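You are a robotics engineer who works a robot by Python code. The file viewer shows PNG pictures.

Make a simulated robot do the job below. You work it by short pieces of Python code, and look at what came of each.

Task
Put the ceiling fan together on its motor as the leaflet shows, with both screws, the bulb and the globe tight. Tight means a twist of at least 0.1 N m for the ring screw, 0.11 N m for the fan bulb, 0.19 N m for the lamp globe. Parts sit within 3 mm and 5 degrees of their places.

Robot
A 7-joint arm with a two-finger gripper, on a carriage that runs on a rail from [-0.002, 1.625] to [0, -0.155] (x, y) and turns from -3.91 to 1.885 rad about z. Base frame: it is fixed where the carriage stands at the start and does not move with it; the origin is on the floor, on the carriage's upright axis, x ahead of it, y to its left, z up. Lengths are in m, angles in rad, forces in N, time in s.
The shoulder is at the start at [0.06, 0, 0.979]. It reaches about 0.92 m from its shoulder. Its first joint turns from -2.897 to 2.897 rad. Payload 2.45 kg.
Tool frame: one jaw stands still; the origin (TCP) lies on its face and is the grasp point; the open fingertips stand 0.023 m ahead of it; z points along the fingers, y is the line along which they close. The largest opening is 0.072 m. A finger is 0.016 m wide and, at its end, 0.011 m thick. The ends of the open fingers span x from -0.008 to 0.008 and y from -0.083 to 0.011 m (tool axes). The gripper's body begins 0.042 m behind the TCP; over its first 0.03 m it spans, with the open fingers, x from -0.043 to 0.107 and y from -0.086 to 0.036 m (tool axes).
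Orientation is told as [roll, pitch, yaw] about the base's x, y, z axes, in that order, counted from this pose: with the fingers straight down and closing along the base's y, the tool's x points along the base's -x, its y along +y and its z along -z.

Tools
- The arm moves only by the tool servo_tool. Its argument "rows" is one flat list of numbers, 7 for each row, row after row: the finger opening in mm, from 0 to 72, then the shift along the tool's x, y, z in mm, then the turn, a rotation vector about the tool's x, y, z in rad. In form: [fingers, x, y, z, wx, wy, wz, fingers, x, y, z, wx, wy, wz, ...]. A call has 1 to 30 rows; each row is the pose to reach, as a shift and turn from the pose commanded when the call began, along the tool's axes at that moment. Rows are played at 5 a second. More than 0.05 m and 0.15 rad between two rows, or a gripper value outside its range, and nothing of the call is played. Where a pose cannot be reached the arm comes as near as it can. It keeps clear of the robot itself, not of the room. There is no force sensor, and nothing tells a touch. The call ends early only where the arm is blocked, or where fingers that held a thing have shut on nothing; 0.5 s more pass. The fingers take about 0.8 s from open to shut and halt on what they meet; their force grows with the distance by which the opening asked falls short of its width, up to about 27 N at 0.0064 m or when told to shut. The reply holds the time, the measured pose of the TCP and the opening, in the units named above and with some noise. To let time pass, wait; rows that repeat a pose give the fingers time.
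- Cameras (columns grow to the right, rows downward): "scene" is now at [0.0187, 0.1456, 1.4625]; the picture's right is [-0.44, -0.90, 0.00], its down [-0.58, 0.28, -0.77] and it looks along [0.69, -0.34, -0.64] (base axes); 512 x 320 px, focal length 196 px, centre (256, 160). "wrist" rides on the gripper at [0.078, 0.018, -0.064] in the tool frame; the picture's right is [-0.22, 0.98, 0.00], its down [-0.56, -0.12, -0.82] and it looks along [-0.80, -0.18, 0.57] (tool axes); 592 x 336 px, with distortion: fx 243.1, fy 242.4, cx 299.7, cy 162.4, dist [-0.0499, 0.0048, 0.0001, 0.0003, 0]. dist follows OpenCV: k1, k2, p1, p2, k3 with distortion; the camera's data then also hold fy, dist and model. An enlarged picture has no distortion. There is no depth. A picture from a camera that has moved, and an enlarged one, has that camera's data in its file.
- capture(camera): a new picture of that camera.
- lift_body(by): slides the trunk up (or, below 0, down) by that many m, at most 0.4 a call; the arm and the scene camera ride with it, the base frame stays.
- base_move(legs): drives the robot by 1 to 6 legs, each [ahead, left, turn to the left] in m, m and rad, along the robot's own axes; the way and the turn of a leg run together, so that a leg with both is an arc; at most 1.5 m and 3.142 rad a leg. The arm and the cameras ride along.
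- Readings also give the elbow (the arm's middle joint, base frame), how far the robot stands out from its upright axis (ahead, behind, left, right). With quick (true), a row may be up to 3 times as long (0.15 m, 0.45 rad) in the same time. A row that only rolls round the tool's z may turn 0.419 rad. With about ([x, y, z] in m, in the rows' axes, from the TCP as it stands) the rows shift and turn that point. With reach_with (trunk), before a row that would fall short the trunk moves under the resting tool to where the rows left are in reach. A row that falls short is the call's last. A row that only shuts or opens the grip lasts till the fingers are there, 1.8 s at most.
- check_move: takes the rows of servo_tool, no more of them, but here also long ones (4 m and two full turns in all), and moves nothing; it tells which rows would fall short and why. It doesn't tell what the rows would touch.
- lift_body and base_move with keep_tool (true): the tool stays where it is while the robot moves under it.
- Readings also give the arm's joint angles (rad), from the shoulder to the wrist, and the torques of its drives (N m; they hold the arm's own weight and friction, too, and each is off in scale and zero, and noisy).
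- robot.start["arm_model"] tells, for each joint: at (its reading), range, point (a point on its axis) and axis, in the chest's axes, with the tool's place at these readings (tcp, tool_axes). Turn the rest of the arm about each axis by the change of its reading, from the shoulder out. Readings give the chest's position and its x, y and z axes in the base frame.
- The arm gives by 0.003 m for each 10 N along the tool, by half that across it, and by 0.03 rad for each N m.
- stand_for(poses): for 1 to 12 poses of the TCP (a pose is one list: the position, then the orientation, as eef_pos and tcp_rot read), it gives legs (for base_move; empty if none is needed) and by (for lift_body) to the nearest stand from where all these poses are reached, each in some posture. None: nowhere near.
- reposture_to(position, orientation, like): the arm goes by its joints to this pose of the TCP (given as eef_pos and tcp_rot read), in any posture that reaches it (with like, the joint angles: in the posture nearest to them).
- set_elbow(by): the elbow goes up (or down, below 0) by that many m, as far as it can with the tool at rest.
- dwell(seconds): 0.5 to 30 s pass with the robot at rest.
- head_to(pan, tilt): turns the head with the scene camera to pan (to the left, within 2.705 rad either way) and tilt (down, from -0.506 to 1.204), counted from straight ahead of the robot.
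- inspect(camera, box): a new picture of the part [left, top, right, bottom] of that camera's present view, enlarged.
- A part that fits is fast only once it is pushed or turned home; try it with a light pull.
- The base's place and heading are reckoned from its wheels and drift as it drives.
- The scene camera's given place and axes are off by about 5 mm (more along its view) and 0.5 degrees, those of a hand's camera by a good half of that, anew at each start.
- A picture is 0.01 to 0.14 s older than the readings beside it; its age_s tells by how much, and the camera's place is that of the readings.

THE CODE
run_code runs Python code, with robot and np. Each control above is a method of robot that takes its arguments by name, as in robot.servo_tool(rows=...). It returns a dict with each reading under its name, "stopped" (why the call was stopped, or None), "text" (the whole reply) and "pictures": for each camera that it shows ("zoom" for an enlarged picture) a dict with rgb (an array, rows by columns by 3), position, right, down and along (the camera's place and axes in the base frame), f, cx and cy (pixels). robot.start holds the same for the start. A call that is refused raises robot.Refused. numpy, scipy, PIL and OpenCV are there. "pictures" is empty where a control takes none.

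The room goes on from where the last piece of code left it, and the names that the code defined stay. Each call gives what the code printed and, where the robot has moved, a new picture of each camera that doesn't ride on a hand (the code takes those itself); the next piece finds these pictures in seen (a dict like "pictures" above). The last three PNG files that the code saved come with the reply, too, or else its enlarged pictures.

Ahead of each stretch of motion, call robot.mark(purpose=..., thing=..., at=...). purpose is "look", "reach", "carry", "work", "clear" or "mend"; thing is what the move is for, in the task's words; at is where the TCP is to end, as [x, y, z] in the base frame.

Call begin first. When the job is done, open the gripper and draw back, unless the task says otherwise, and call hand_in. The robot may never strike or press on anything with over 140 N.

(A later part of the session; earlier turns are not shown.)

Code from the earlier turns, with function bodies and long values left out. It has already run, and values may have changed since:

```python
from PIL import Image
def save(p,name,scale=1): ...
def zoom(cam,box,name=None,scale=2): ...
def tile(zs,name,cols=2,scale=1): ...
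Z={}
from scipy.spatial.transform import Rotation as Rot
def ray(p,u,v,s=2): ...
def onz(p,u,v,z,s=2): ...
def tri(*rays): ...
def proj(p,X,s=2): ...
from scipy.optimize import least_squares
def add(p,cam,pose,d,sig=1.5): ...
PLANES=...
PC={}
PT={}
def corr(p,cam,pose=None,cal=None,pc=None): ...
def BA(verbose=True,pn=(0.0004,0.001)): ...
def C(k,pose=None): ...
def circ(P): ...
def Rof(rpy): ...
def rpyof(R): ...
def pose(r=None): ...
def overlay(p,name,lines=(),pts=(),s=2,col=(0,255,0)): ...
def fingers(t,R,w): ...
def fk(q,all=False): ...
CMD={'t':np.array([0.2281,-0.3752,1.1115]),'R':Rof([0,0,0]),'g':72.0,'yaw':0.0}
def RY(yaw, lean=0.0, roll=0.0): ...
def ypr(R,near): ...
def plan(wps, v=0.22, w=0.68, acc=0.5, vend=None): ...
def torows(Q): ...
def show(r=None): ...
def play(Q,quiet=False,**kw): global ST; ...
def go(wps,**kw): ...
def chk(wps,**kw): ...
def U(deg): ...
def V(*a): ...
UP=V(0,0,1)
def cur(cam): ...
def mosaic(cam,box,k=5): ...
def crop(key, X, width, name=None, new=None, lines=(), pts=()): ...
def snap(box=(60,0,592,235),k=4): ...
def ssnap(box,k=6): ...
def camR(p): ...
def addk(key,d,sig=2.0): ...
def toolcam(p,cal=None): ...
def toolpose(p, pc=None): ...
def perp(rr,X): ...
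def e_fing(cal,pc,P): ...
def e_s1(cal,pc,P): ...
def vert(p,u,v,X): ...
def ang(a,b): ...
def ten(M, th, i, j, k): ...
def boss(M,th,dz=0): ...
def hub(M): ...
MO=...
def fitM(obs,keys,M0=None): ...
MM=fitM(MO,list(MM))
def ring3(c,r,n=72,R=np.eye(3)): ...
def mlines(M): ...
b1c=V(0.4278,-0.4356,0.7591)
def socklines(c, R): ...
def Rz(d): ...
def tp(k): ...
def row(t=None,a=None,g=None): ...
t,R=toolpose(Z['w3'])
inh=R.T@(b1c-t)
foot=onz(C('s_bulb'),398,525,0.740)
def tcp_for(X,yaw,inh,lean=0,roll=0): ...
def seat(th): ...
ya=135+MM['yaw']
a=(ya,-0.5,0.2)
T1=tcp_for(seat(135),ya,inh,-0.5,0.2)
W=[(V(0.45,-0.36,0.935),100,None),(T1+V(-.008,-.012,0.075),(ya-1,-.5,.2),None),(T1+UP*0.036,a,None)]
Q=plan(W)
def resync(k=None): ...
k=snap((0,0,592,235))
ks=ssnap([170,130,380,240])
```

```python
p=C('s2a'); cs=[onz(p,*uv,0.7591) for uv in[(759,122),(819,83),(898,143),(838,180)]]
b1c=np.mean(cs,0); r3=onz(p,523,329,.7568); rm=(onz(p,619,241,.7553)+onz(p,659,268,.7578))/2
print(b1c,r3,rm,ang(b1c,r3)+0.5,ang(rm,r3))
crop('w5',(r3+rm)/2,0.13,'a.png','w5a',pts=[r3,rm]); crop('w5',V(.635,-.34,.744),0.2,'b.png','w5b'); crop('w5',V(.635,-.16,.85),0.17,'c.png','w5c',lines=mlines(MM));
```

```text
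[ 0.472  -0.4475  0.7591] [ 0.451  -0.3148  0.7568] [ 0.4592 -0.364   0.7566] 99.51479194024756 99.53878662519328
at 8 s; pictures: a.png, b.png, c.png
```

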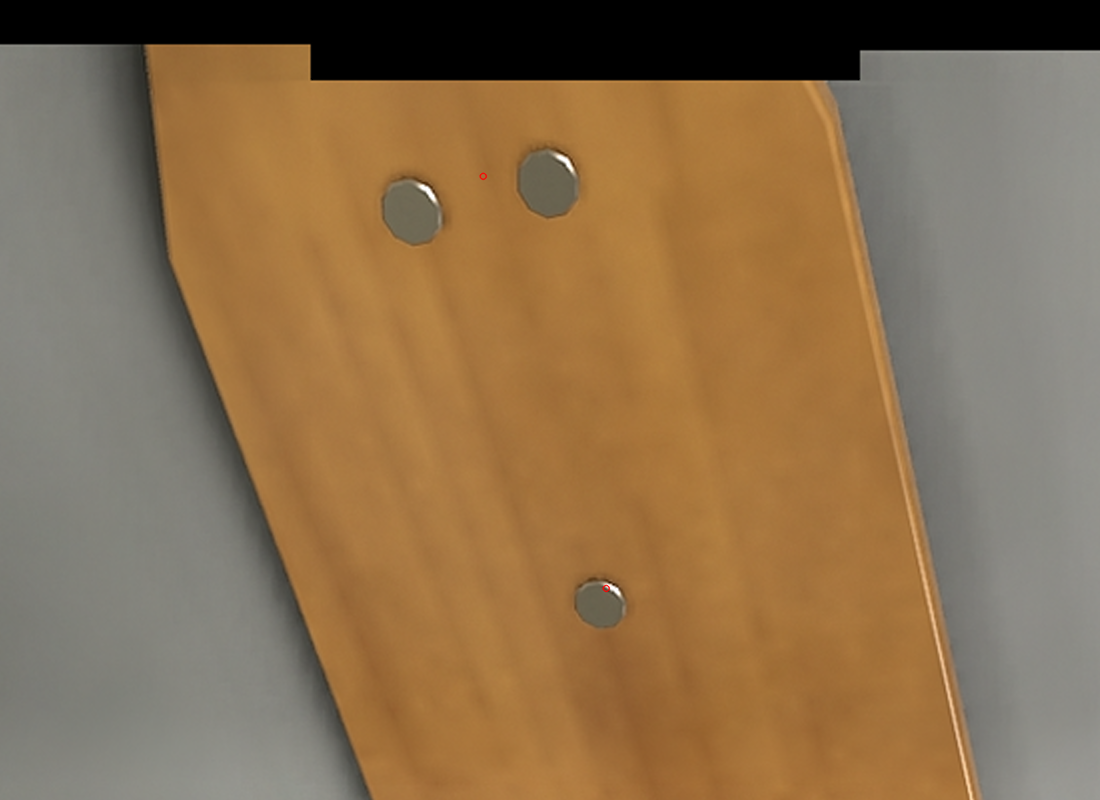

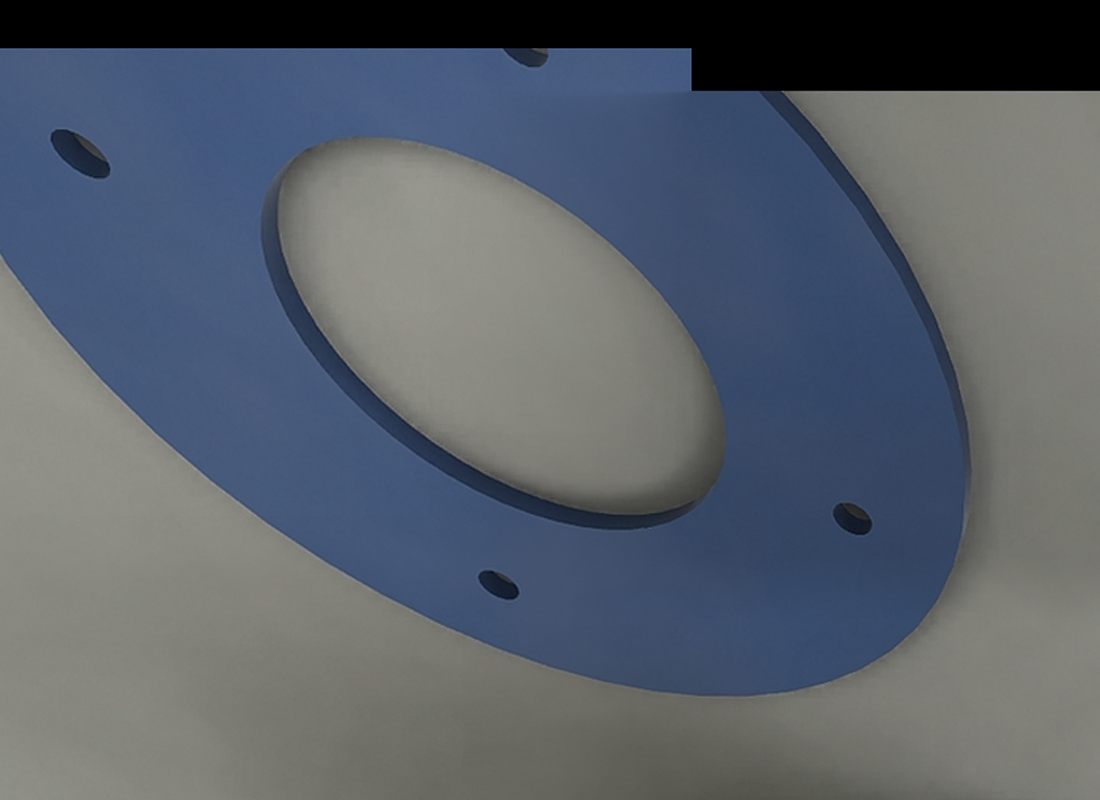

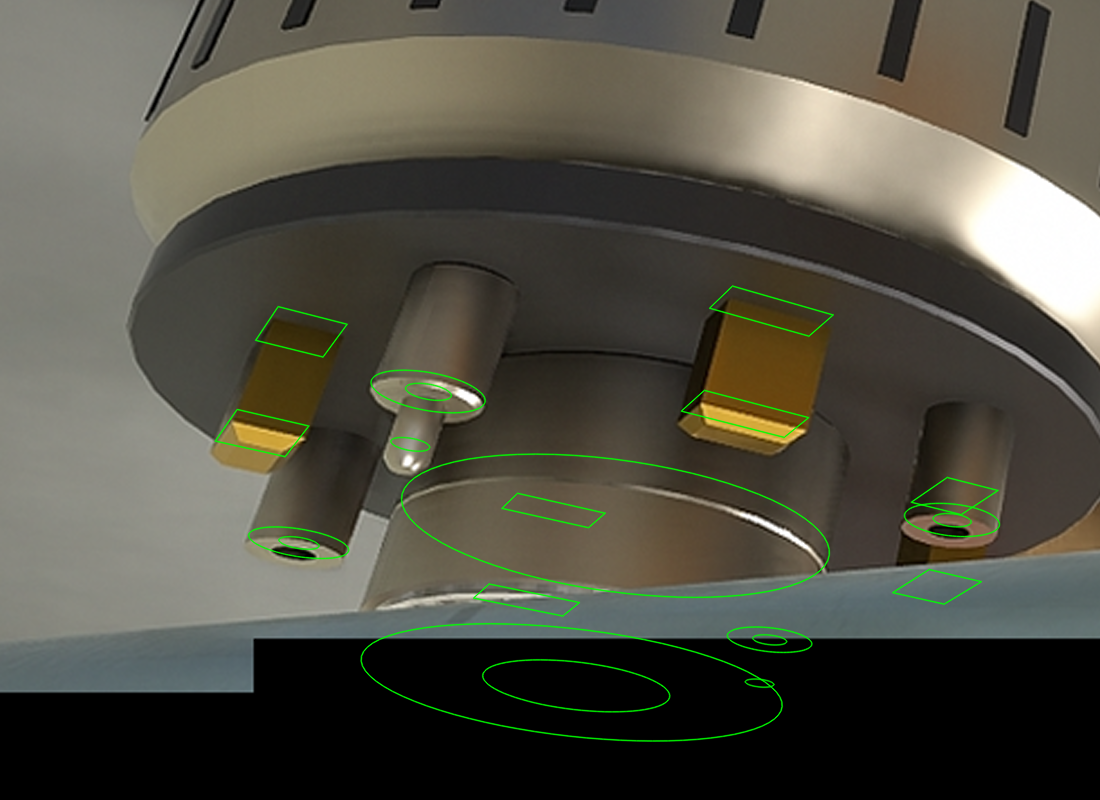

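```python
addk('w5a',{'c1rR':(412,213),'c1rL':(548,185),'c1r3':(600,605)}); addk('s2a',{'c1rR':(619,241),'c1rL':(659,268),'c1r3':(523,329),'c1Rn':(759,122),'c1Re':(819,83),'c1Le':(898,143),'c1Ln':(838,180)})
addk('w5b',{'rhF':(80,153),'rhL':(499,585),'rhN':(853,518)}); addk('w5c',{'bossN':(949,531),'bossF':(294,553),'tNRo1':(701,402),'tNRo2':(805,430)}); addk('w0m',{'tNRo1':(266,368),'tNRo2':(368,307)},3)
PLANES['sockets']+=['c1Rn','c1Re','c1Le','c1Ln']; PLANES['r3']+=['c1r3']
BA(False,pn=(0.0005,0.001)); print({k:(v*1000).round(2) for k,v in PC.items()})
for n in('bossN','sock','c1r3','rhN','b1Le','scrAf'): print(n,PT[n])
p=C('s2a'); b1c=np.mean([onz(p,*uv,PT['b1Le'][2]) for uv in[(759,122),(819,83),(898,143),(838,180)]],0); y1=99.5; print(b1c)
g1=V(*(b1c+U(y1)*0.004+U(y1+90)*0.0165)[:2],0.7640)
robot.mark(purpose='mend',thing='fan blade',at=g1.tolist())
go([(g1+UP*0.065+U(y1+90)*0.003,y1,46),(g1+UP*0.012+U(y1+90)*0.003,y1,46)],v=0.18)
k=snap((100,0,450,235)); t,R=tp(k); crop(k,b1c,0.08,'a.png',k+'a',lines=socklines(b1c,Rz(y1)));
```

```text
cost 23.72296511394494 n 126
cal s [-1.0206  0.9989 -4.5966 -8.777  -4.3171  1.1818] sd [1.8623 1.9553 2.2284 2.0619 2.2775 2.1615]
cal w [-3.5871  1.4749  0.7509 -3.5715  0.2051 -0.2379] sd [0.3681 0.3298 0.602  1.4118 2.0837 1.87  ]
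{'s0': array([ 0.01,  0.01, -0.04, -0.14,  0.01, -0.15]), 'w0': array([ 0.06,  0.39,  0.16, -0.59,  0.1 ,  0.11]), 's1': array([ 0.03, -0.  ,  0.  ,  0.  ,  0.11,  0.13]), 'w1': array([-0.05,  0.46,  0.19, -0.45,  0.02, -0.29]), 's2': array([-0.05,  0.01,  0.01, -0.02, -0.2 ,  0.05]), 'w2': array([ 0.36, -0.19, -0.02,  0.08,  0.1 ,  0.07]), 'w5': array([ 0.08, -0.51, -0.11,  0.71,  0.04,  0.17])}
bossN [ 0.5824 -0.1245  0.8587]
sock [ 0.6391 -0.1245  0.8842]
c1r3 [ 0.4515 -0.3136  0.7571]
rhN [ 0.5915 -0.3132  0.7446]
b1Le [ 0.4123 -0.4491  0.7593]
scrAf [ 0.4331 -0.0567  0.7404]
[ 0.4726 -0.4465  0.7593]
t=10.5 pos [ 0.4508 -0.4475  0.7756] ypr [99.75 -0.23 -0.06] grip 0.0456 err mm [-1.9 -1.7 -0.4] mrad [ 4.1 -0.3  4.4] stopped None
   q [1.066, 0.997, 0.365, 1.471, -0.681, 0.883, -2.498] tau [-0.4, -26.01, 4.89, -6.03, 0.08, -0.28, -0.08] chest z 0.98
stored w6
cam-implied TCP [ 0.453  -0.4463  0.7774] [99.61 -0.13  0.01] minus cmd mm [ 0.25 -0.47  1.37]
at 10 s; pictures: scene, a.png
```

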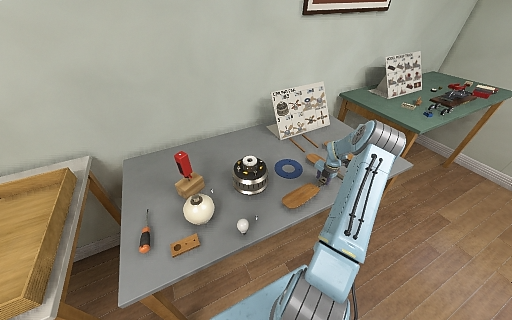

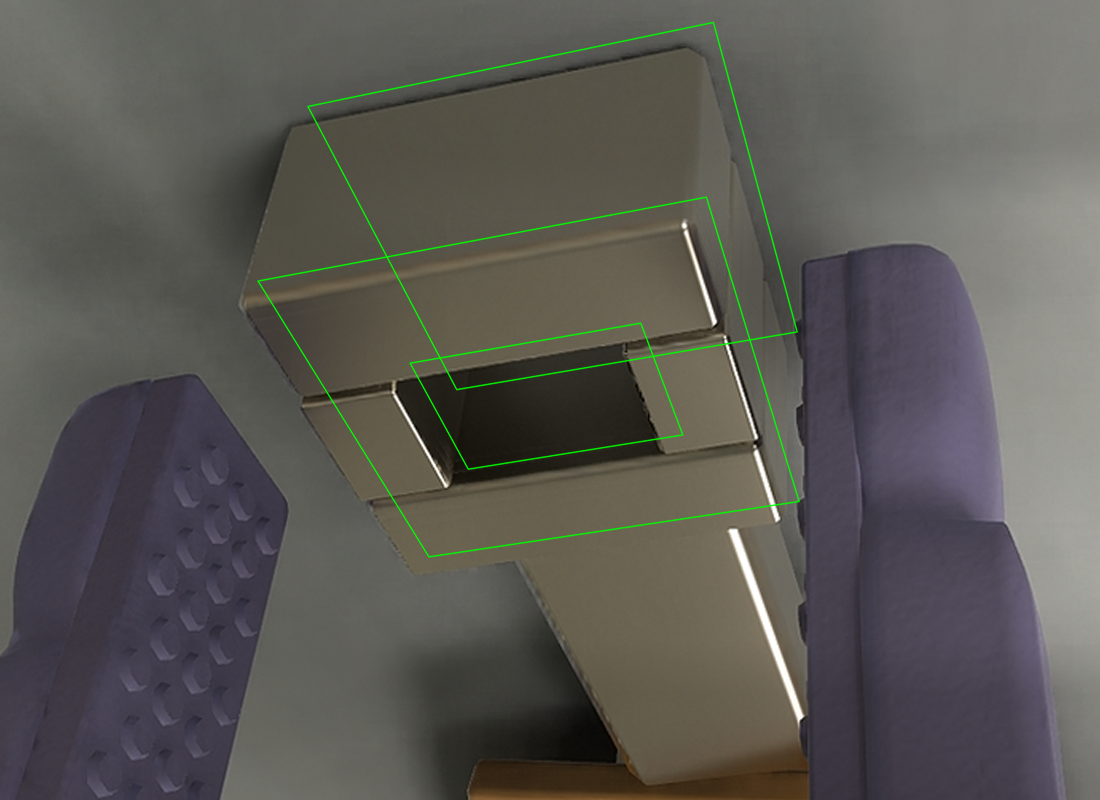

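```python
def Ccmd(key,base=None):
    # camera as placed by the commanded position and the mean of the measured orientations
    b=Z[base or Z[key]['pose']]; R=Rot.from_matrix([pose(b['st'])[1],toolpose(b)[1],Rz(np.degrees(np.arctan2(*b['st']['chest axes'][0][1::-1])))@fk(b['st']['joint angles'])[1]]).mean().as_matrix()
    q=toolcam(Z[key]); q['position']=b['cmd']['t']+R@q['position']
    for n in('right','down','along'): q[n]=R@q[n]
    return q
p=Ccmd('w6a'); cs=[onz(p,*uv,0.7592) for uv in[(238,306),(689,218),(782,523),(412,574)]]
print(np.mean(cs,0),[np.linalg.norm(cs[i]-cs[(i+1)%4]) for i in range(4)],ang(onz(p,733,530,.752),onz(p,802,722,.752)),ang(cs[0],cs[1])-90)
b1c=np.mean(cs,0); y1=99.5
g1=V(*(b1c+U(y1)*0.004+U(y1+90)*0.0162)[:2],0.7638)
robot.mark(purpose='mend',thing='fan blade',at=g1.tolist())
Q=list(plan([(g1,y1,None)],v=0.06))+[row(g1,y1,0),row(g1,y1,0)]
play(Q)
k=snap((130,30,420,230)); tp(k); ka=k
def tcrop(key,X,width,name,new=None,**kw):
    t,R=toolpose(Z[key]); return crop(key,t+R@np.array(X),width,name,new,**kw)
tcrop(k,(-.005,-.016,.005),0.1,'a.png',k+'a')
play([row(g1+UP*0.015),row(g1+UP*0.02)]); ST=robot.dwell(seconds=1.0); show()
k=snap((130,30,420,230)); tp(k); tcrop(k,(-.005,-.016,.005),0.1,'b.png',k+'a');
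```

```text
[ 0.4737 -0.4453  0.7592] [np.float64(0.03137833964593335), np.float64(0.02942175053607547), np.float64(0.03091495342504512), np.float64(0.028644247057173052)] 99.41748433281326 -259.7194083613107
t=12.3 pos [ 0.456  -0.4436  0.7632] ypr [99.75 -0.11 -0.06] grip 0.0314 err mm [-1.   0.4 -0.6] mrad [ 2.1 -0.7  4.4] stopped None
   q [1.054, 1.021, 0.358, 1.464, -0.682, 0.864, -2.48] tau [-0.84, -25.76, 4.33, -6.7, 0.11, -0.17, -0.05] chest z 0.98
stored w7
cam-implied TCP [ 0.4575 -0.4447  0.7635] [99.56 -0.14  0.05] minus cmd mm [ 0.42 -0.69 -0.32]
t=13.0 pos [ 0.4565 -0.4444  0.7849] ypr [99.69  0.06  0.  ] grip 0.0314 err mm [-0.5 -0.4  1.1] mrad [-1.  -0.2  3.4] stopped None
   q [1.058, 0.984, 0.367, 1.47, -0.679, 0.897, -2.498] tau [-1.06, -25.03, 4.51, -7.25, 0.18, -0.07, -0.06] chest z 0.98
t=14.0 pos [ 0.4565 -0.4446  0.7844] ypr [99.69 -0.06  0.  ] grip 0.0314 err mm [-0.5 -0.6  0.6] mrad [1.  0.2 3.4] stopped None
   q [1.058, 0.984, 0.367, 1.47, -0.679, 0.897, -2.496] tau [-0.72, -26.0, 4.73, -6.86, 0.14, -0.08, -0.07] chest z 0.98
stored w8
cam-implied TCP [ 0.4563 -0.4449  0.784 ] [99.59  0.12  0.06] minus cmd mm [-0.78 -0.89  0.22]
at 14 s; pictures: scene, a.png, b.png
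```

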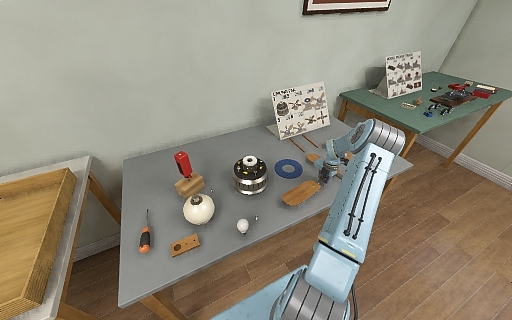

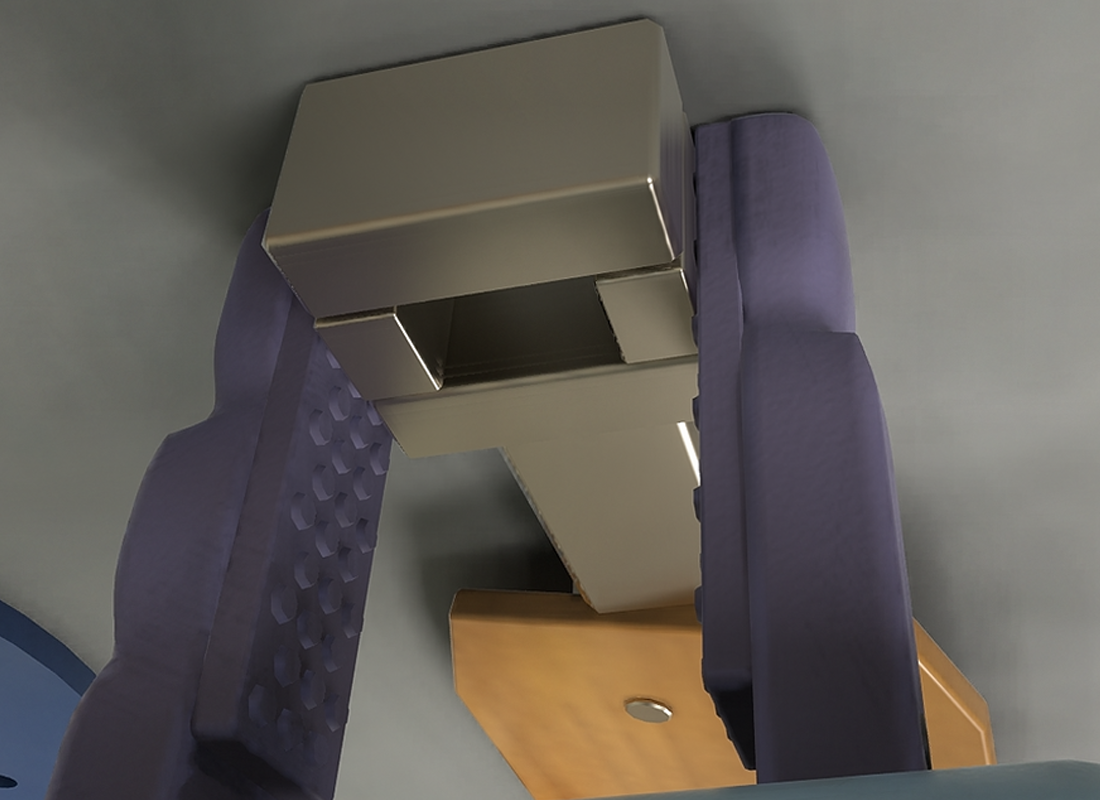

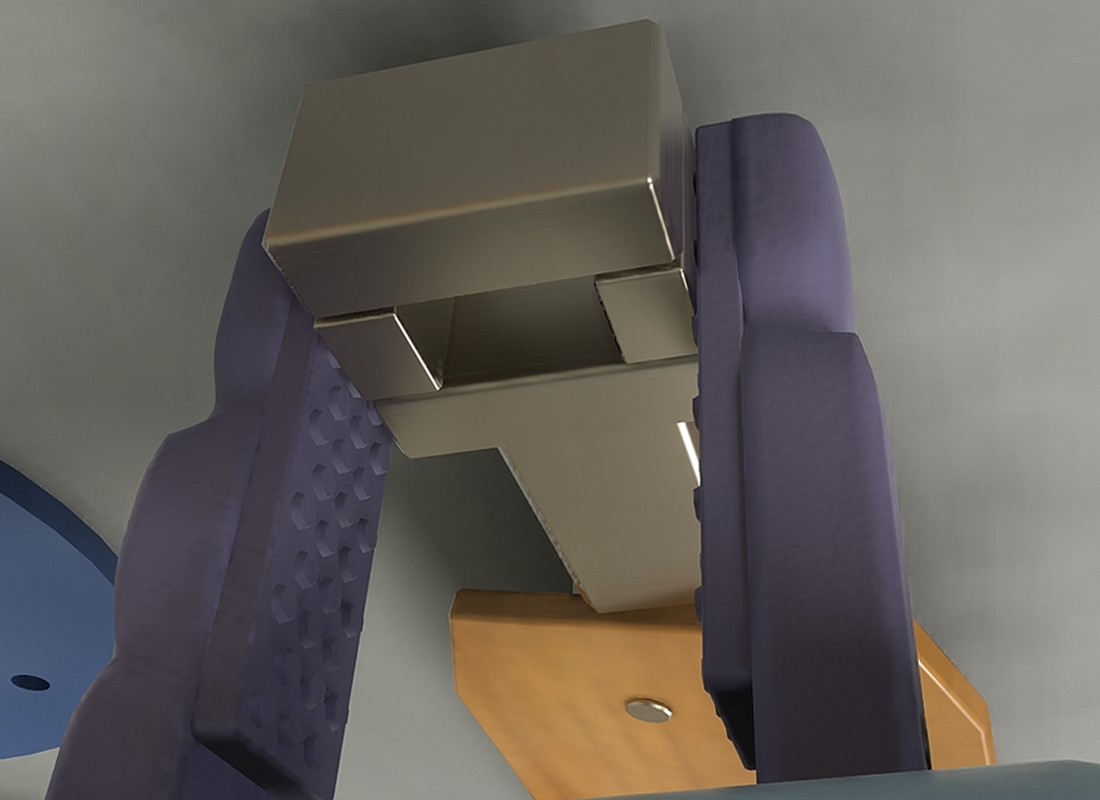

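```python
def sockfit(key,uvs,z0):
    p=toolcam(Z[key]); loc={'Re':(.0145,-.0155,0),'Le':(.0145,.0155,0),'Rn':(-.0145,-.0155,0),'Ln':(-.0145,.0155,0),'hRe':(.0055,-.0085,0),'hLe':(.0055,.0085,0),'hRn':(-.0055,-.0085,0),'hLn':(-.0055,.0085,0)}
    c=np.array([onz(p,*uv,z0)-loc[n] for n,uv in uvs.items()]); print((c*1000).round(2)); return c.mean(0)
inh=sockfit('w8a',dict(Re=(262,245),Le=(653,177),Rn=(406,458),hRe=(396,307),hLe=(594,276),hRn=(444,389),hLn=(626,364)),0.0046); print(inh)
MM=fitM(MO,list(MM))
ya=135+MM['yaw']; a=(ya,-0.1,0)
T1=tcp_for(seat(135),ya,inh); print(T1)
W=[(V(0.475,-0.39,0.90),104,None),(V(0.52,-0.27,0.935),117,None),(T1+V(-.008,-.015,0.072),(ya-1,-.1,0),None),(T1+UP*0.036,a,None)]
robot.mark(purpose='carry',thing='fan blade',at=T1.tolist())
go(W,v=0.18,acc=1.0,vend=0.7)
k=snap((0,0,592,235)); t,R=tp(k); save(cur('wrist'),'a.png',2)
crop(k,seat(135)-U(135)*0.01+UP*0.01,0.16,'b.png',k+'a',lines=mlines(MM))
ks=ssnap([170,130,300,240]); crop(ks,seat(135),0.2,'c.png',ks+'a',lines=mlines(MM)+fingers(t,R,.0317));
```

```text
[[  4.16 -16.43   4.6 ]
 [  4.21 -16.25   4.6 ]
 [  4.44 -16.53   4.6 ]
 [  4.39 -16.06   4.6 ]
 [  4.33 -16.2    4.6 ]
 [  4.52 -16.11   4.6 ]
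 [  4.33 -16.38   4.6 ]]
[ 0.0043 -0.0163  0.0046]
{'x': 0.63925, 'y': -0.12428, 'yaw': 0.42529, 'zp': 0.83902, 'rt': 0.05489, 'a': 0.00984, 'b': 0.01576, 'hs': 0.01693, 'hb': 0.01957, 'rb': 0.05686, 'hh': 0.045} rms 2.2 max 6.8
[ 0.5856 -0.0943  0.8631]
t=18.0 pos [ 0.5853 -0.0939  0.8977] ypr [135.56   0.06  -0.17] grip 0.0314 err mm [-0.3  0.4 -1.4] mrad [ 0.2 -4.1  2.4] stopped None
   q [0.557, 0.717, 0.569, 1.702, -0.75, 1.007, -2.412] tau [-0.23, -21.72, 5.52, -6.94, 0.16, -0.23, -0.06] chest z 0.98
stored w9
cam-implied TCP [ 0.5847 -0.0938  0.8984] [135.46   0.06  -0.32] minus cmd mm [-0.97  0.52 -0.7 ]
stored s3
at 18 s; pictures: scene, a.png, b.png, c.png
```

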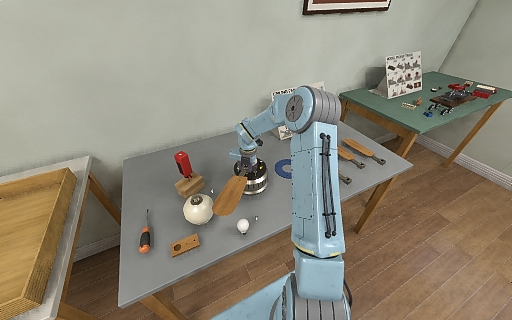

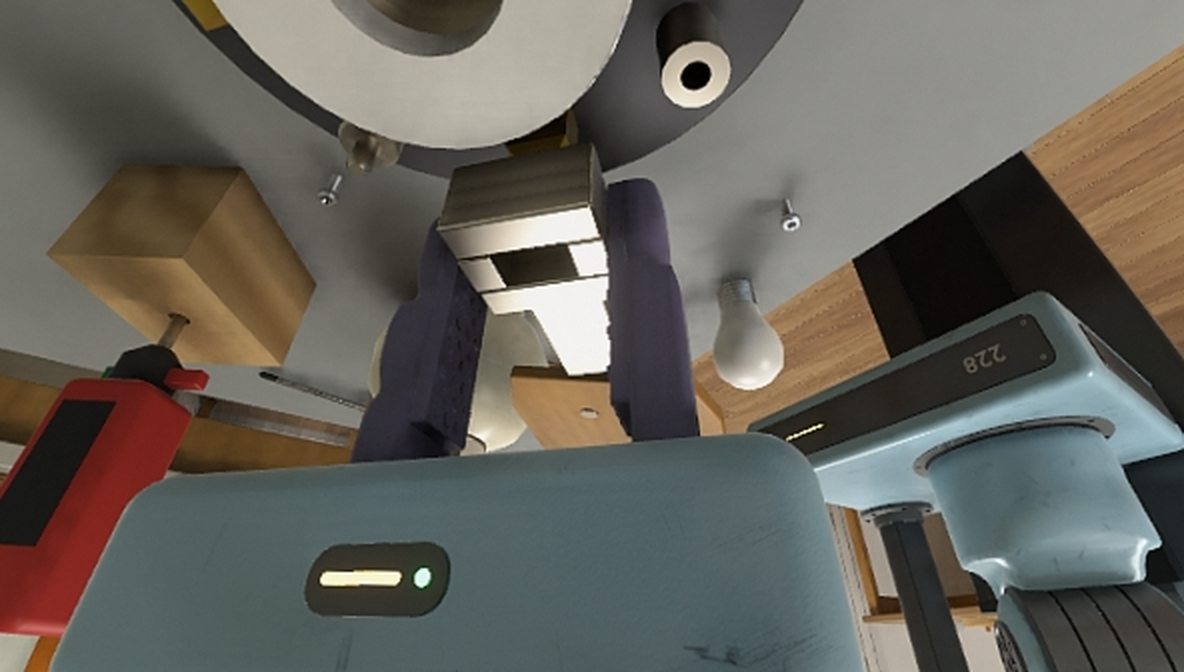

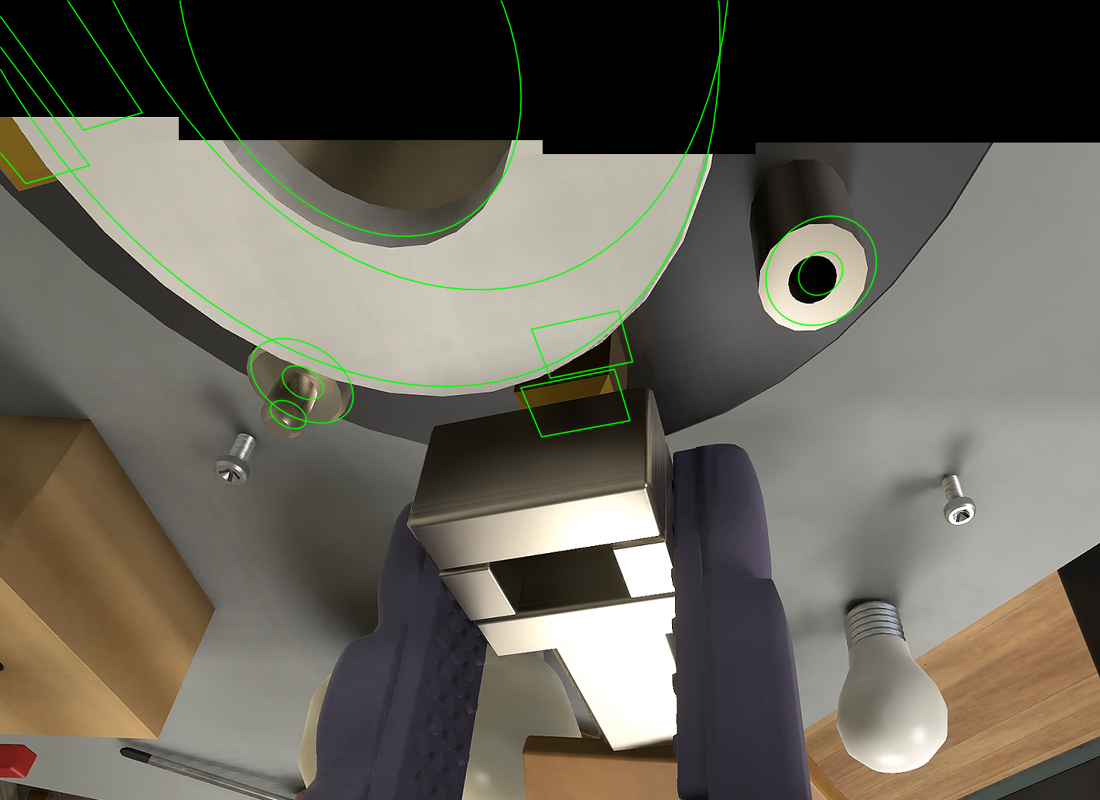

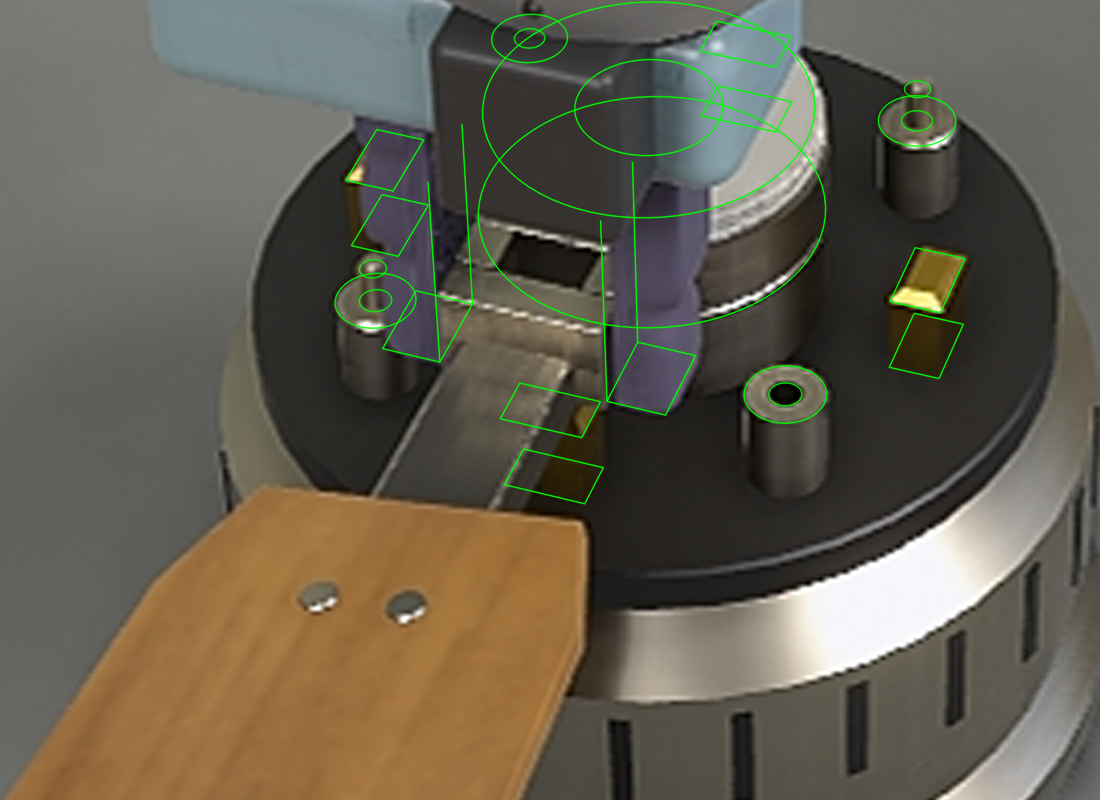

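```python
crop('w9',(seat(135)+boss(MM,180))/2+U(225)*-.006,0.085,'a.png','w9b')
crop('w9',V(.70,.115,.78),0.24,'b.png','w9c')
crop('w9',V(.415,-.02,.775),0.17,'c.png','w9d');
```

```text
at 18 s; pictures: a.png, b.png, c.png
```

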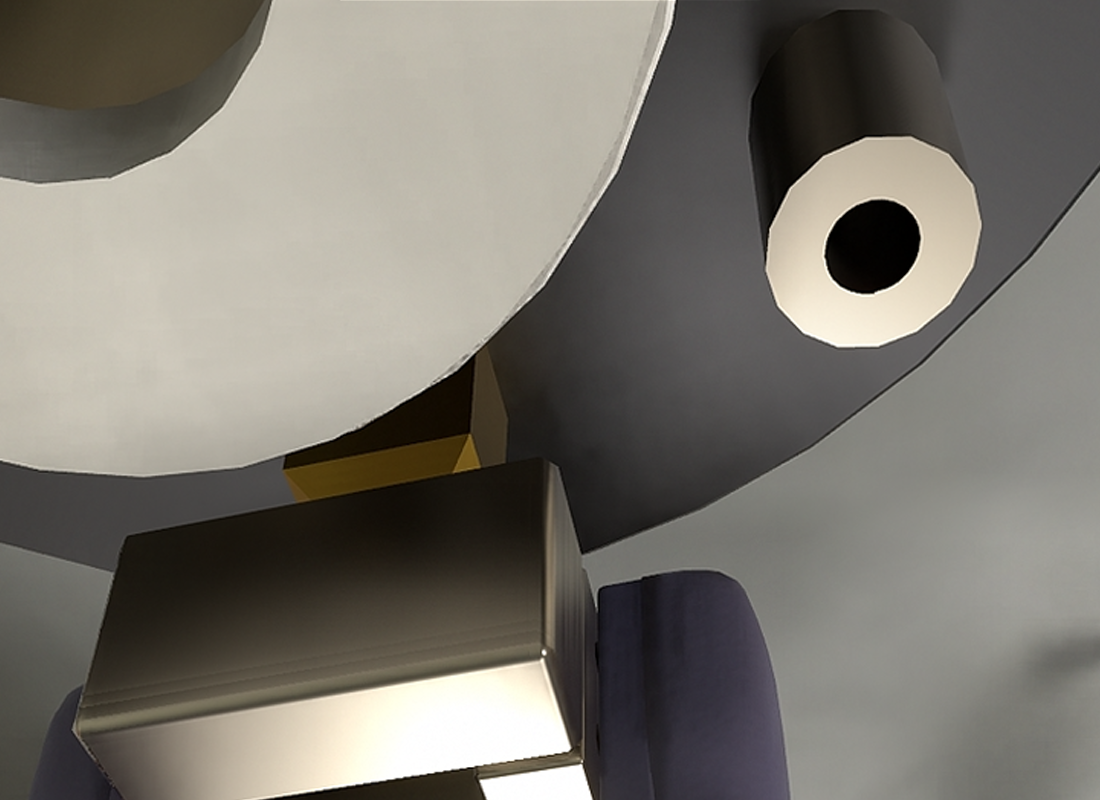

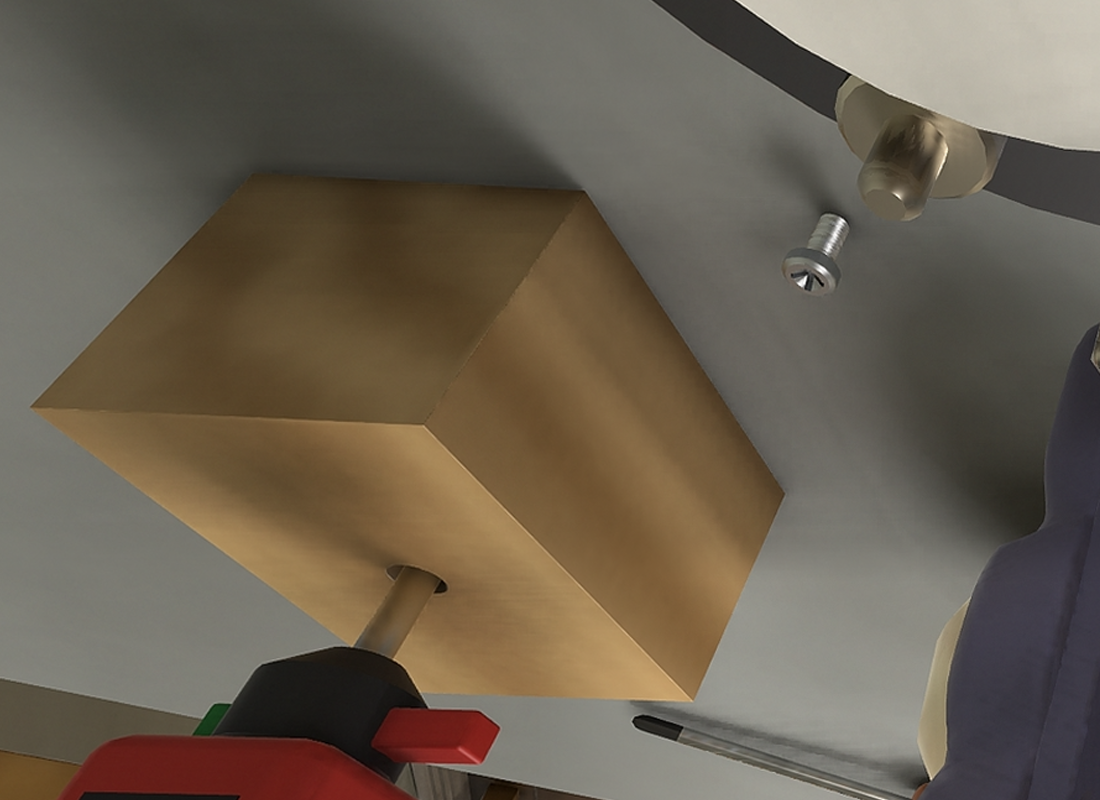

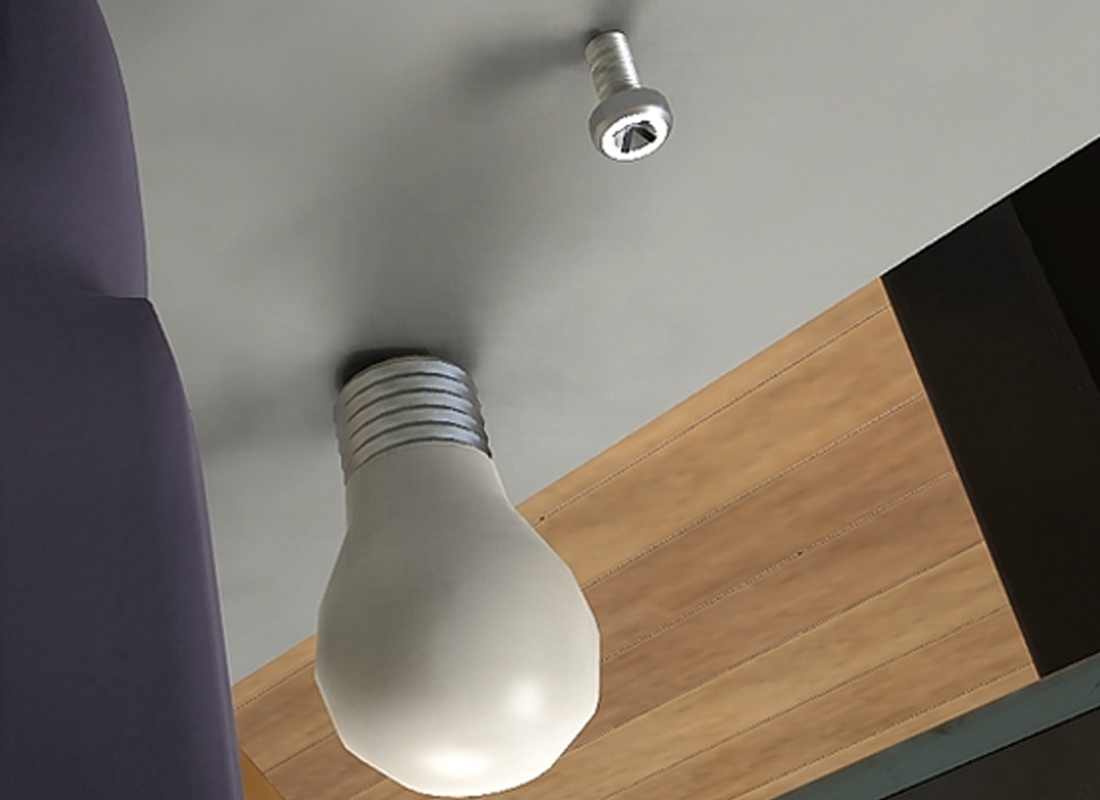

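```python
addk('w9b',{'bossN':(873,246),'tNLi1':(470,433)},3); addk('w0m',{'tNLi1':(849,274)},3)
addk('w9c',{'kNR':(425,425),'kNRb':(584,191),'kFR':(31,406),'kNL':(694,701),'scrB':(807,280)}); addk('w9d',{'scrA':(635,137),'scrAf':(606,44)},3)
BA(False,pn=(0.0006,0.0012)); print({k:(v*1000).round(2) for k,v in PC.items()})
for n in('bossN','sock','scrA','scrB','rhN','b1Le','scrAf'): print(n,PT[n])
O9=[('w9b',boss,(180,),873,246),('w9b',ten,(135,-1,1,1),470,433),('w9b',ten,(135,-1,-1,1),282,470),('w9b',ten,(135,1,1,0),508,419)]
MO+=O9; MM=fitM(MO,list(MM))
print('pin tip',vert(C('w9c'),885,205,boss(MM,90)))
def relfit(obs,keys=('x','y','zp'),M0=None):
    M=dict(M0 or MM); cams={k:Ccmd(k) for k in {o[0] for o in obs}}
    def f(x):
        M.update(zip(keys,x)); return np.concatenate([proj(cams[k],fn(M,*a))[0]-(u,v) for k,fn,a,u,v in obs])
    s=least_squares(f,[M[k] for k in keys],x_scale=[1 if k=='yaw' else .001 for k in keys]); e=f(s.x)
    print('rel',{k:round(float(M[k]),5) for k in keys},'res',e.round(1)); return M
O9p=O9+[('w9c',boss,(90,.0098),885,205)]
Mr=relfit(O9p); relfit(O9p,('x','y','zp','yaw')); relfit(O9,('x','y'))
inh=sockfit('w9b',dict(Re=(74,731),Le=(547,652),hLe=(474,768)),0.0046)
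```

```text
cost 26.788169818082086 n 143
cal s [-0.9903  0.3925 -6.1839 -8.8977 -4.9558  2.1443] sd [1.6927 1.7539 1.6854 2.0213 2.098  1.7944]
cal w [-3.635   1.5044  0.5203 -3.828   0.4797  0.546 ] sd [0.346  0.3137 0.5622 1.2851 1.704  1.3239]
{'s0': array([ 0.01, -0.  , -0.06, -0.19, -0.02, -0.19]), 'w0': array([ 0.06,  0.42,  0.02, -0.53,  0.03,  0.26]), 's1': array([ 0.03, -0.01,  0.01,  0.02,  0.1 ,  0.18]), 'w1': array([-0.09,  0.56,  0.26, -0.57, -0.16, -0.34]), 's2': array([-0.06,  0.02,  0.01, -0.06, -0.21,  0.07]), 'w2': array([ 0.37, -0.16,  0.  ,  0.08,  0.1 ,  0.09]), 'w5': array([-0.09, -0.32, -0.16,  0.58, -0.16, -0.1 ]), 'w9': array([ 0.23, -0.32,  0.11,  0.09,  0.49,  0.24])}
bossN [ 0.5829 -0.1241  0.8589]
sock [ 0.6397 -0.1241  0.8844]
scrA [ 0.4337 -0.056   0.7594]
scrB [0.6606 0.0692 0.7597]
rhN [ 0.592  -0.313   0.7445]
b1Le [ 0.4124 -0.4489  0.7592]
scrAf [ 0.4337 -0.056   0.7402]
{'x': 0.63982, 'y': -0.12388, 'yaw': 0.34488, 'zp': 0.83933, 'rt': 0.05506, 'a': 0.00984, 'b': 0.01591, 'hs': 0.01694, 'hb': 0.01963, 'rb': 0.05694, 'hh': 0.04498} rms 2.13 max 8.1
pin tip (array([ 0.6394, -0.0669,  0.869 ]), [0.08, 0.08])
rel {'x': 0.64088, 'y': -0.12403, 'zp': 0.84032} res [ 0.3  0.3 -0.3  0.8  1.7  0.5 -1.5 -1.3 -0.5 -0.6]
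rel {'x': 0.64092, 'y': -0.124, 'zp': 0.84033, 'yaw': 0.40102} res [ 0.2 -0.2 -0.3  0.8  1.7  0.7 -1.4 -1.3 -0.4 -0.2]
rel {'x': 0.64059, 'y': -0.12354} res [-2.8  1.   0.4 -0.1  3.9 -0.7 -1.1 -2. ]
[[  4.11 -16.47   4.6 ]
 [  3.89 -16.29   4.6 ]
 [  4.3  -16.29   4.6 ]]
at 18 s; pictures: none, as the robot has not moved
```

```python
def seatM(M,th): return V(M['x'],M['y'],M['zp']+0.0195)+U(th+M['yaw'])*M['rt']
inh=V(0.0042,-0.0163,0.0046)
a=(135.3,-0.15,0.25)
T1=tcp_for(seatM(Mr,135),135.4,inh); print(T1)
go([(T1+UP*0.0215,a,None)],v=0.04)
k=snap((100,0,450,200)); tp(k)
def cropc(key,X,width,name,new,lines=(),pts=()):
    # crop with overlay drawn in the commanded frame
    b=Z[key]; c1=Ccmd(key); c2=C(key); Rr=camR(c2)@camR(c1).T
    f=lambda Y:(np.array(Y)-c1['position'])@Rr.T+c2['position']
    return crop(key,f(X),width,name,new,lines=[f(L) for L in lines],pts=[f(Y) for Y in pts])
cropc(k,(seat(135)+boss(MM,180))/2+U(225)*-.01,0.11,'a.png',k+'a',lines=mlines(Mr));
```

```text
[ 0.5873 -0.094   0.8644]
t=19.5 pos [ 0.5868 -0.0936  0.8865] ypr [135.45  -0.23  -0.06] grip 0.0314 err mm [-0.5  0.4  0.6] mrad [ 4.8 -2.8  2.6] stopped None
   q [0.546, 0.742, 0.56, 1.7, -0.757, 0.99, -2.398] tau [-0.04, -21.77, 5.99, -6.8, 0.18, -0.06, -0.12] chest z 0.98
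stored w10
cam-implied TCP [ 0.5886 -0.0925  0.8867] [135.39  -0.19  -0.1 ] minus cmd mm [1.31 1.48 0.77]
at 19 s; pictures: scene, a.png
```

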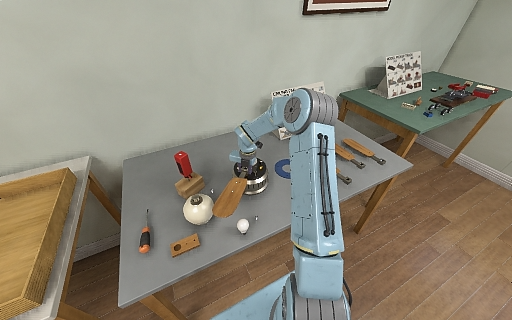

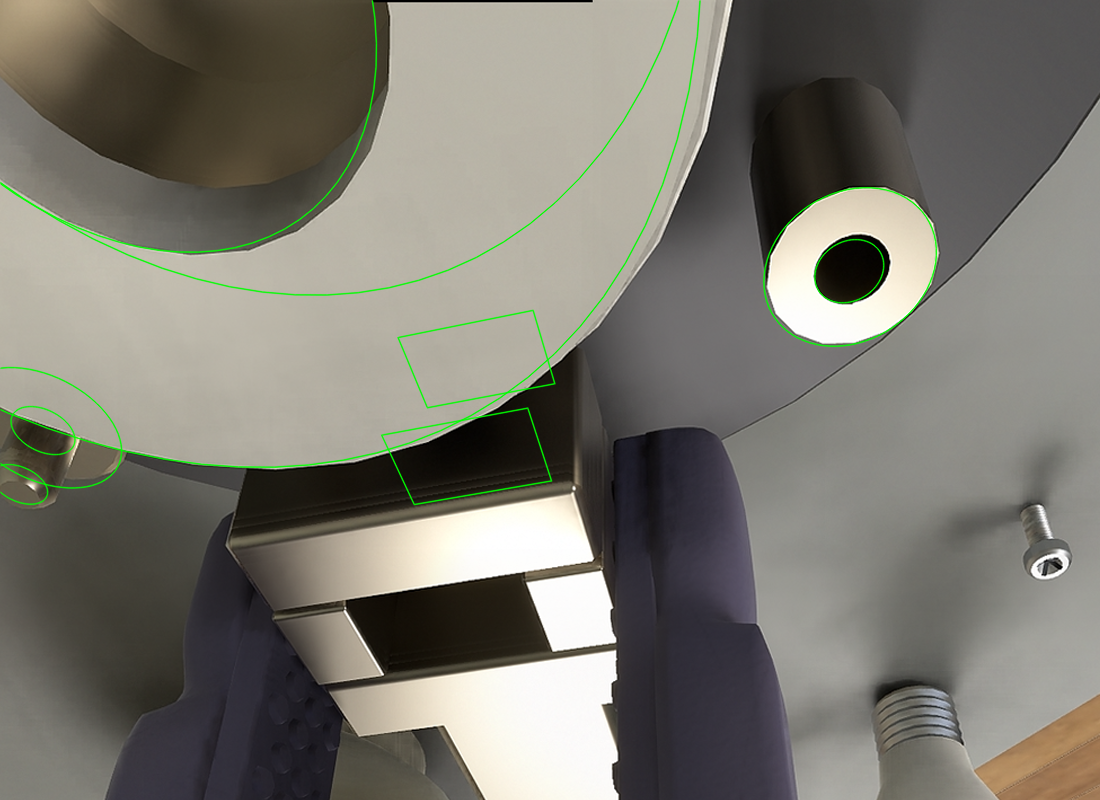

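```python
Mr2=relfit([('w10a',boss,(180,),852,268),('w10a',boss,(90,.0098),26,493)])
T1=(T1+tcp_for(seatM(Mr2,135),135.4,inh))/2
robot.mark(purpose='work',thing='fan blade',at=T1.tolist())
go([(T1-UP*0.002,a,None)],v=0.025)
k=snap((100,0,450,200)); tp(k)
cropc(k,(seat(135)+boss(MM,180))/2+U(225)*-.01,0.11,'a.png',k+'a',lines=mlines(Mr));
ks=ssnap([205,150,295,205]); crop(ks,seat(135),0.2,'c.png',ks+'a',lines=mlines(MM));
```

```text
rel {'x': 0.64018, 'y': -0.12393, 'zp': 0.83905} res [ 0.2  0.8 -0.2 -0.8]
t=21.1 pos [ 0.5871 -0.0931  0.8631] ypr [135.56  -0.23  -0.06] grip 0.0314 err mm [0.2 0.8 1.3] mrad [ 4.8 -2.8  4.6] stopped None
   q [0.536, 0.775, 0.541, 1.714, -0.768, 0.935, -2.361] tau [-0.86, -19.68, 4.57, -6.28, 0.08, -0.35, -0.05] chest z 0.9801
stored w11
cam-implied TCP [ 0.5884 -0.0939  0.8642] [135.48  -0.15  -0.11] minus cmd mm [1.49 0.04 2.46]
stored s4
at 21 s; pictures: scene, a.png, c.png
```

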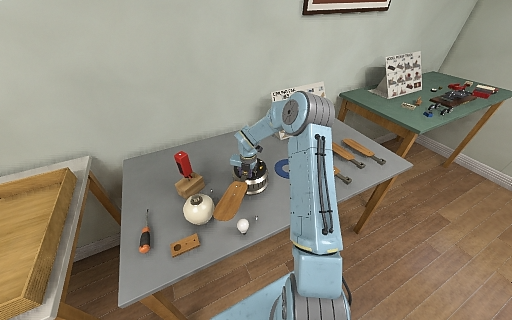

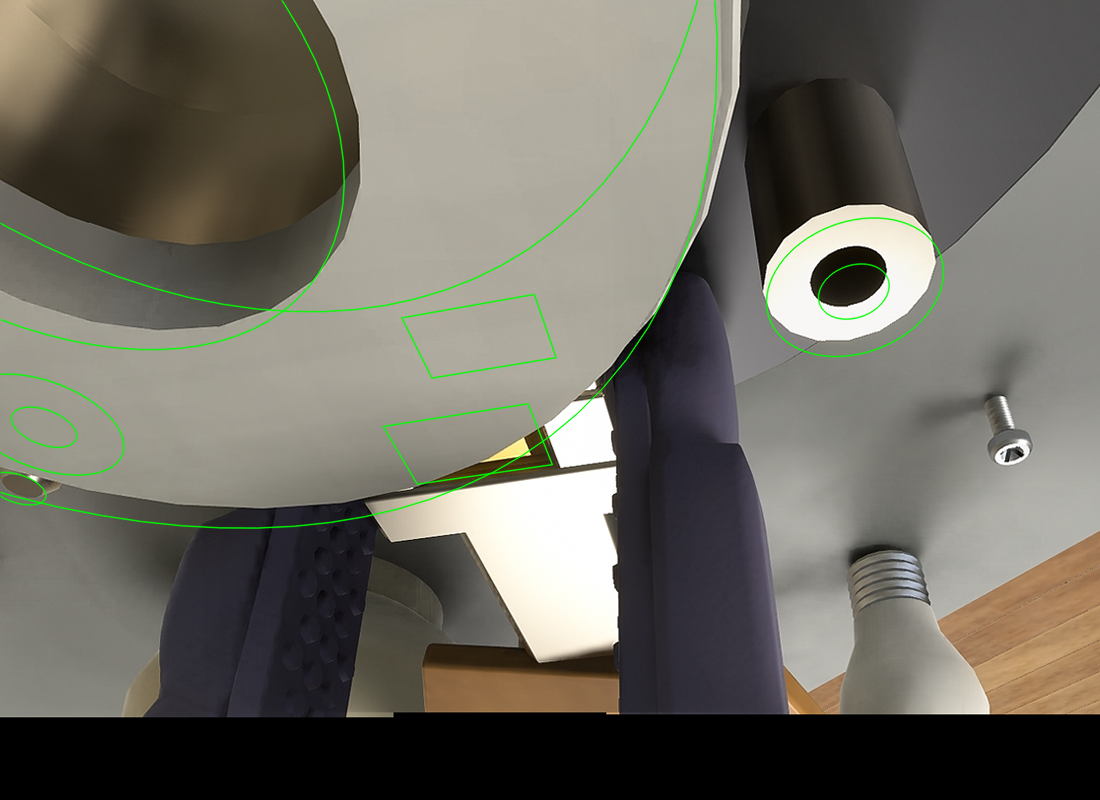

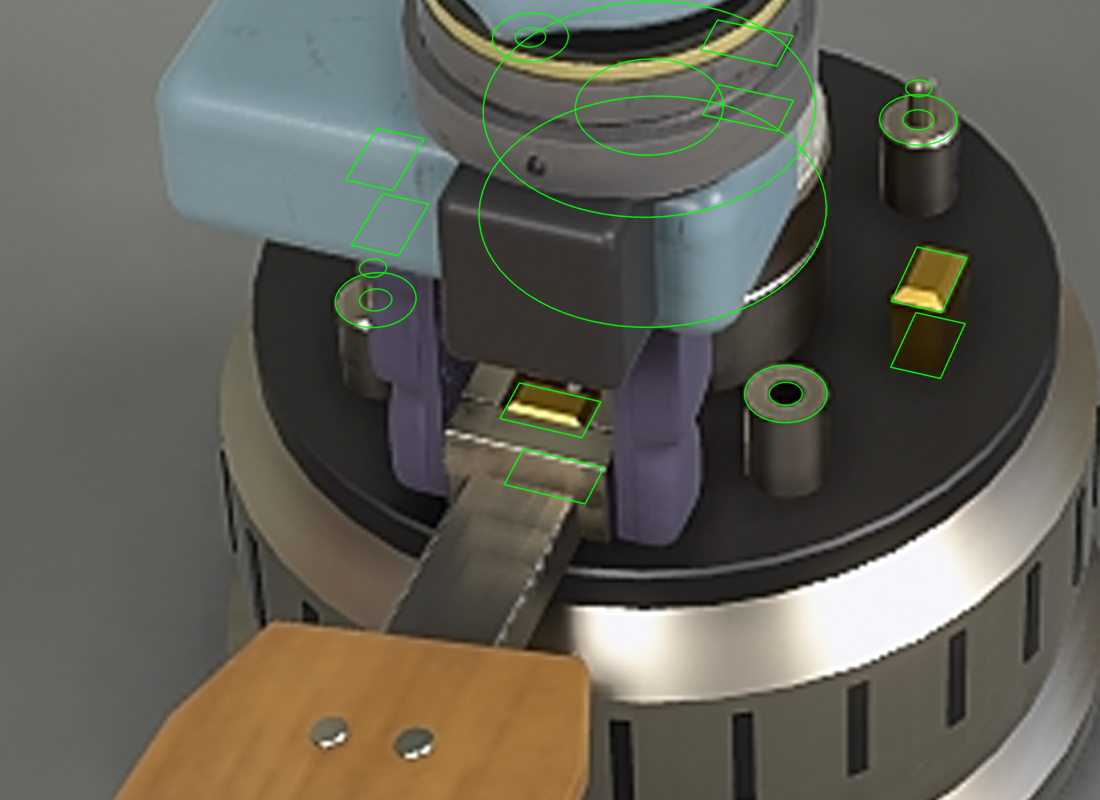

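```python
Mr3=relfit([('w11a',boss,(180,),850,277),('w11a',boss,(90,.0098),24,486)])
print('socket top minus seat mm',(CMD['t']+RY(135.5)@inh-seatM(Mr3,135))*1000)
play([row(T1+UP*0.000,a),row(T1+UP*0.0015,a)])
k=snap((100,0,450,200)); tp(k)
cropc(k,(seat(135)+boss(MM,180))/2+U(225)*-.01,0.11,'a.png',k+'a',lines=mlines(Mr));
```

```text
rel {'x': 0.64051, 'y': -0.12376, 'zp': 0.83777} res [ 0.1  0.2 -0.1 -0.2]
socket top minus seat mm [ 0.0061 -0.1942 -0.0823]
t=21.9 pos [ 0.5873 -0.0939  0.8652] ypr [135.56  -0.23  -0.06] grip 0.0314 err mm [ 0.4  0.  -0.1] mrad [ 4.8 -2.8  4.6] stopped None
   q [0.538, 0.771, 0.543, 1.712, -0.766, 0.942, -2.367] tau [-0.23, -22.17, 5.22, -7.31, 0.06, -0.01, -0.04] chest z 0.98
stored w12
cam-implied TCP [ 0.5866 -0.0932  0.8655] [135.39  -0.28  -0.13] minus cmd mm [-0.29  0.72  0.24]
at 22 s; pictures: scene, a.png
```

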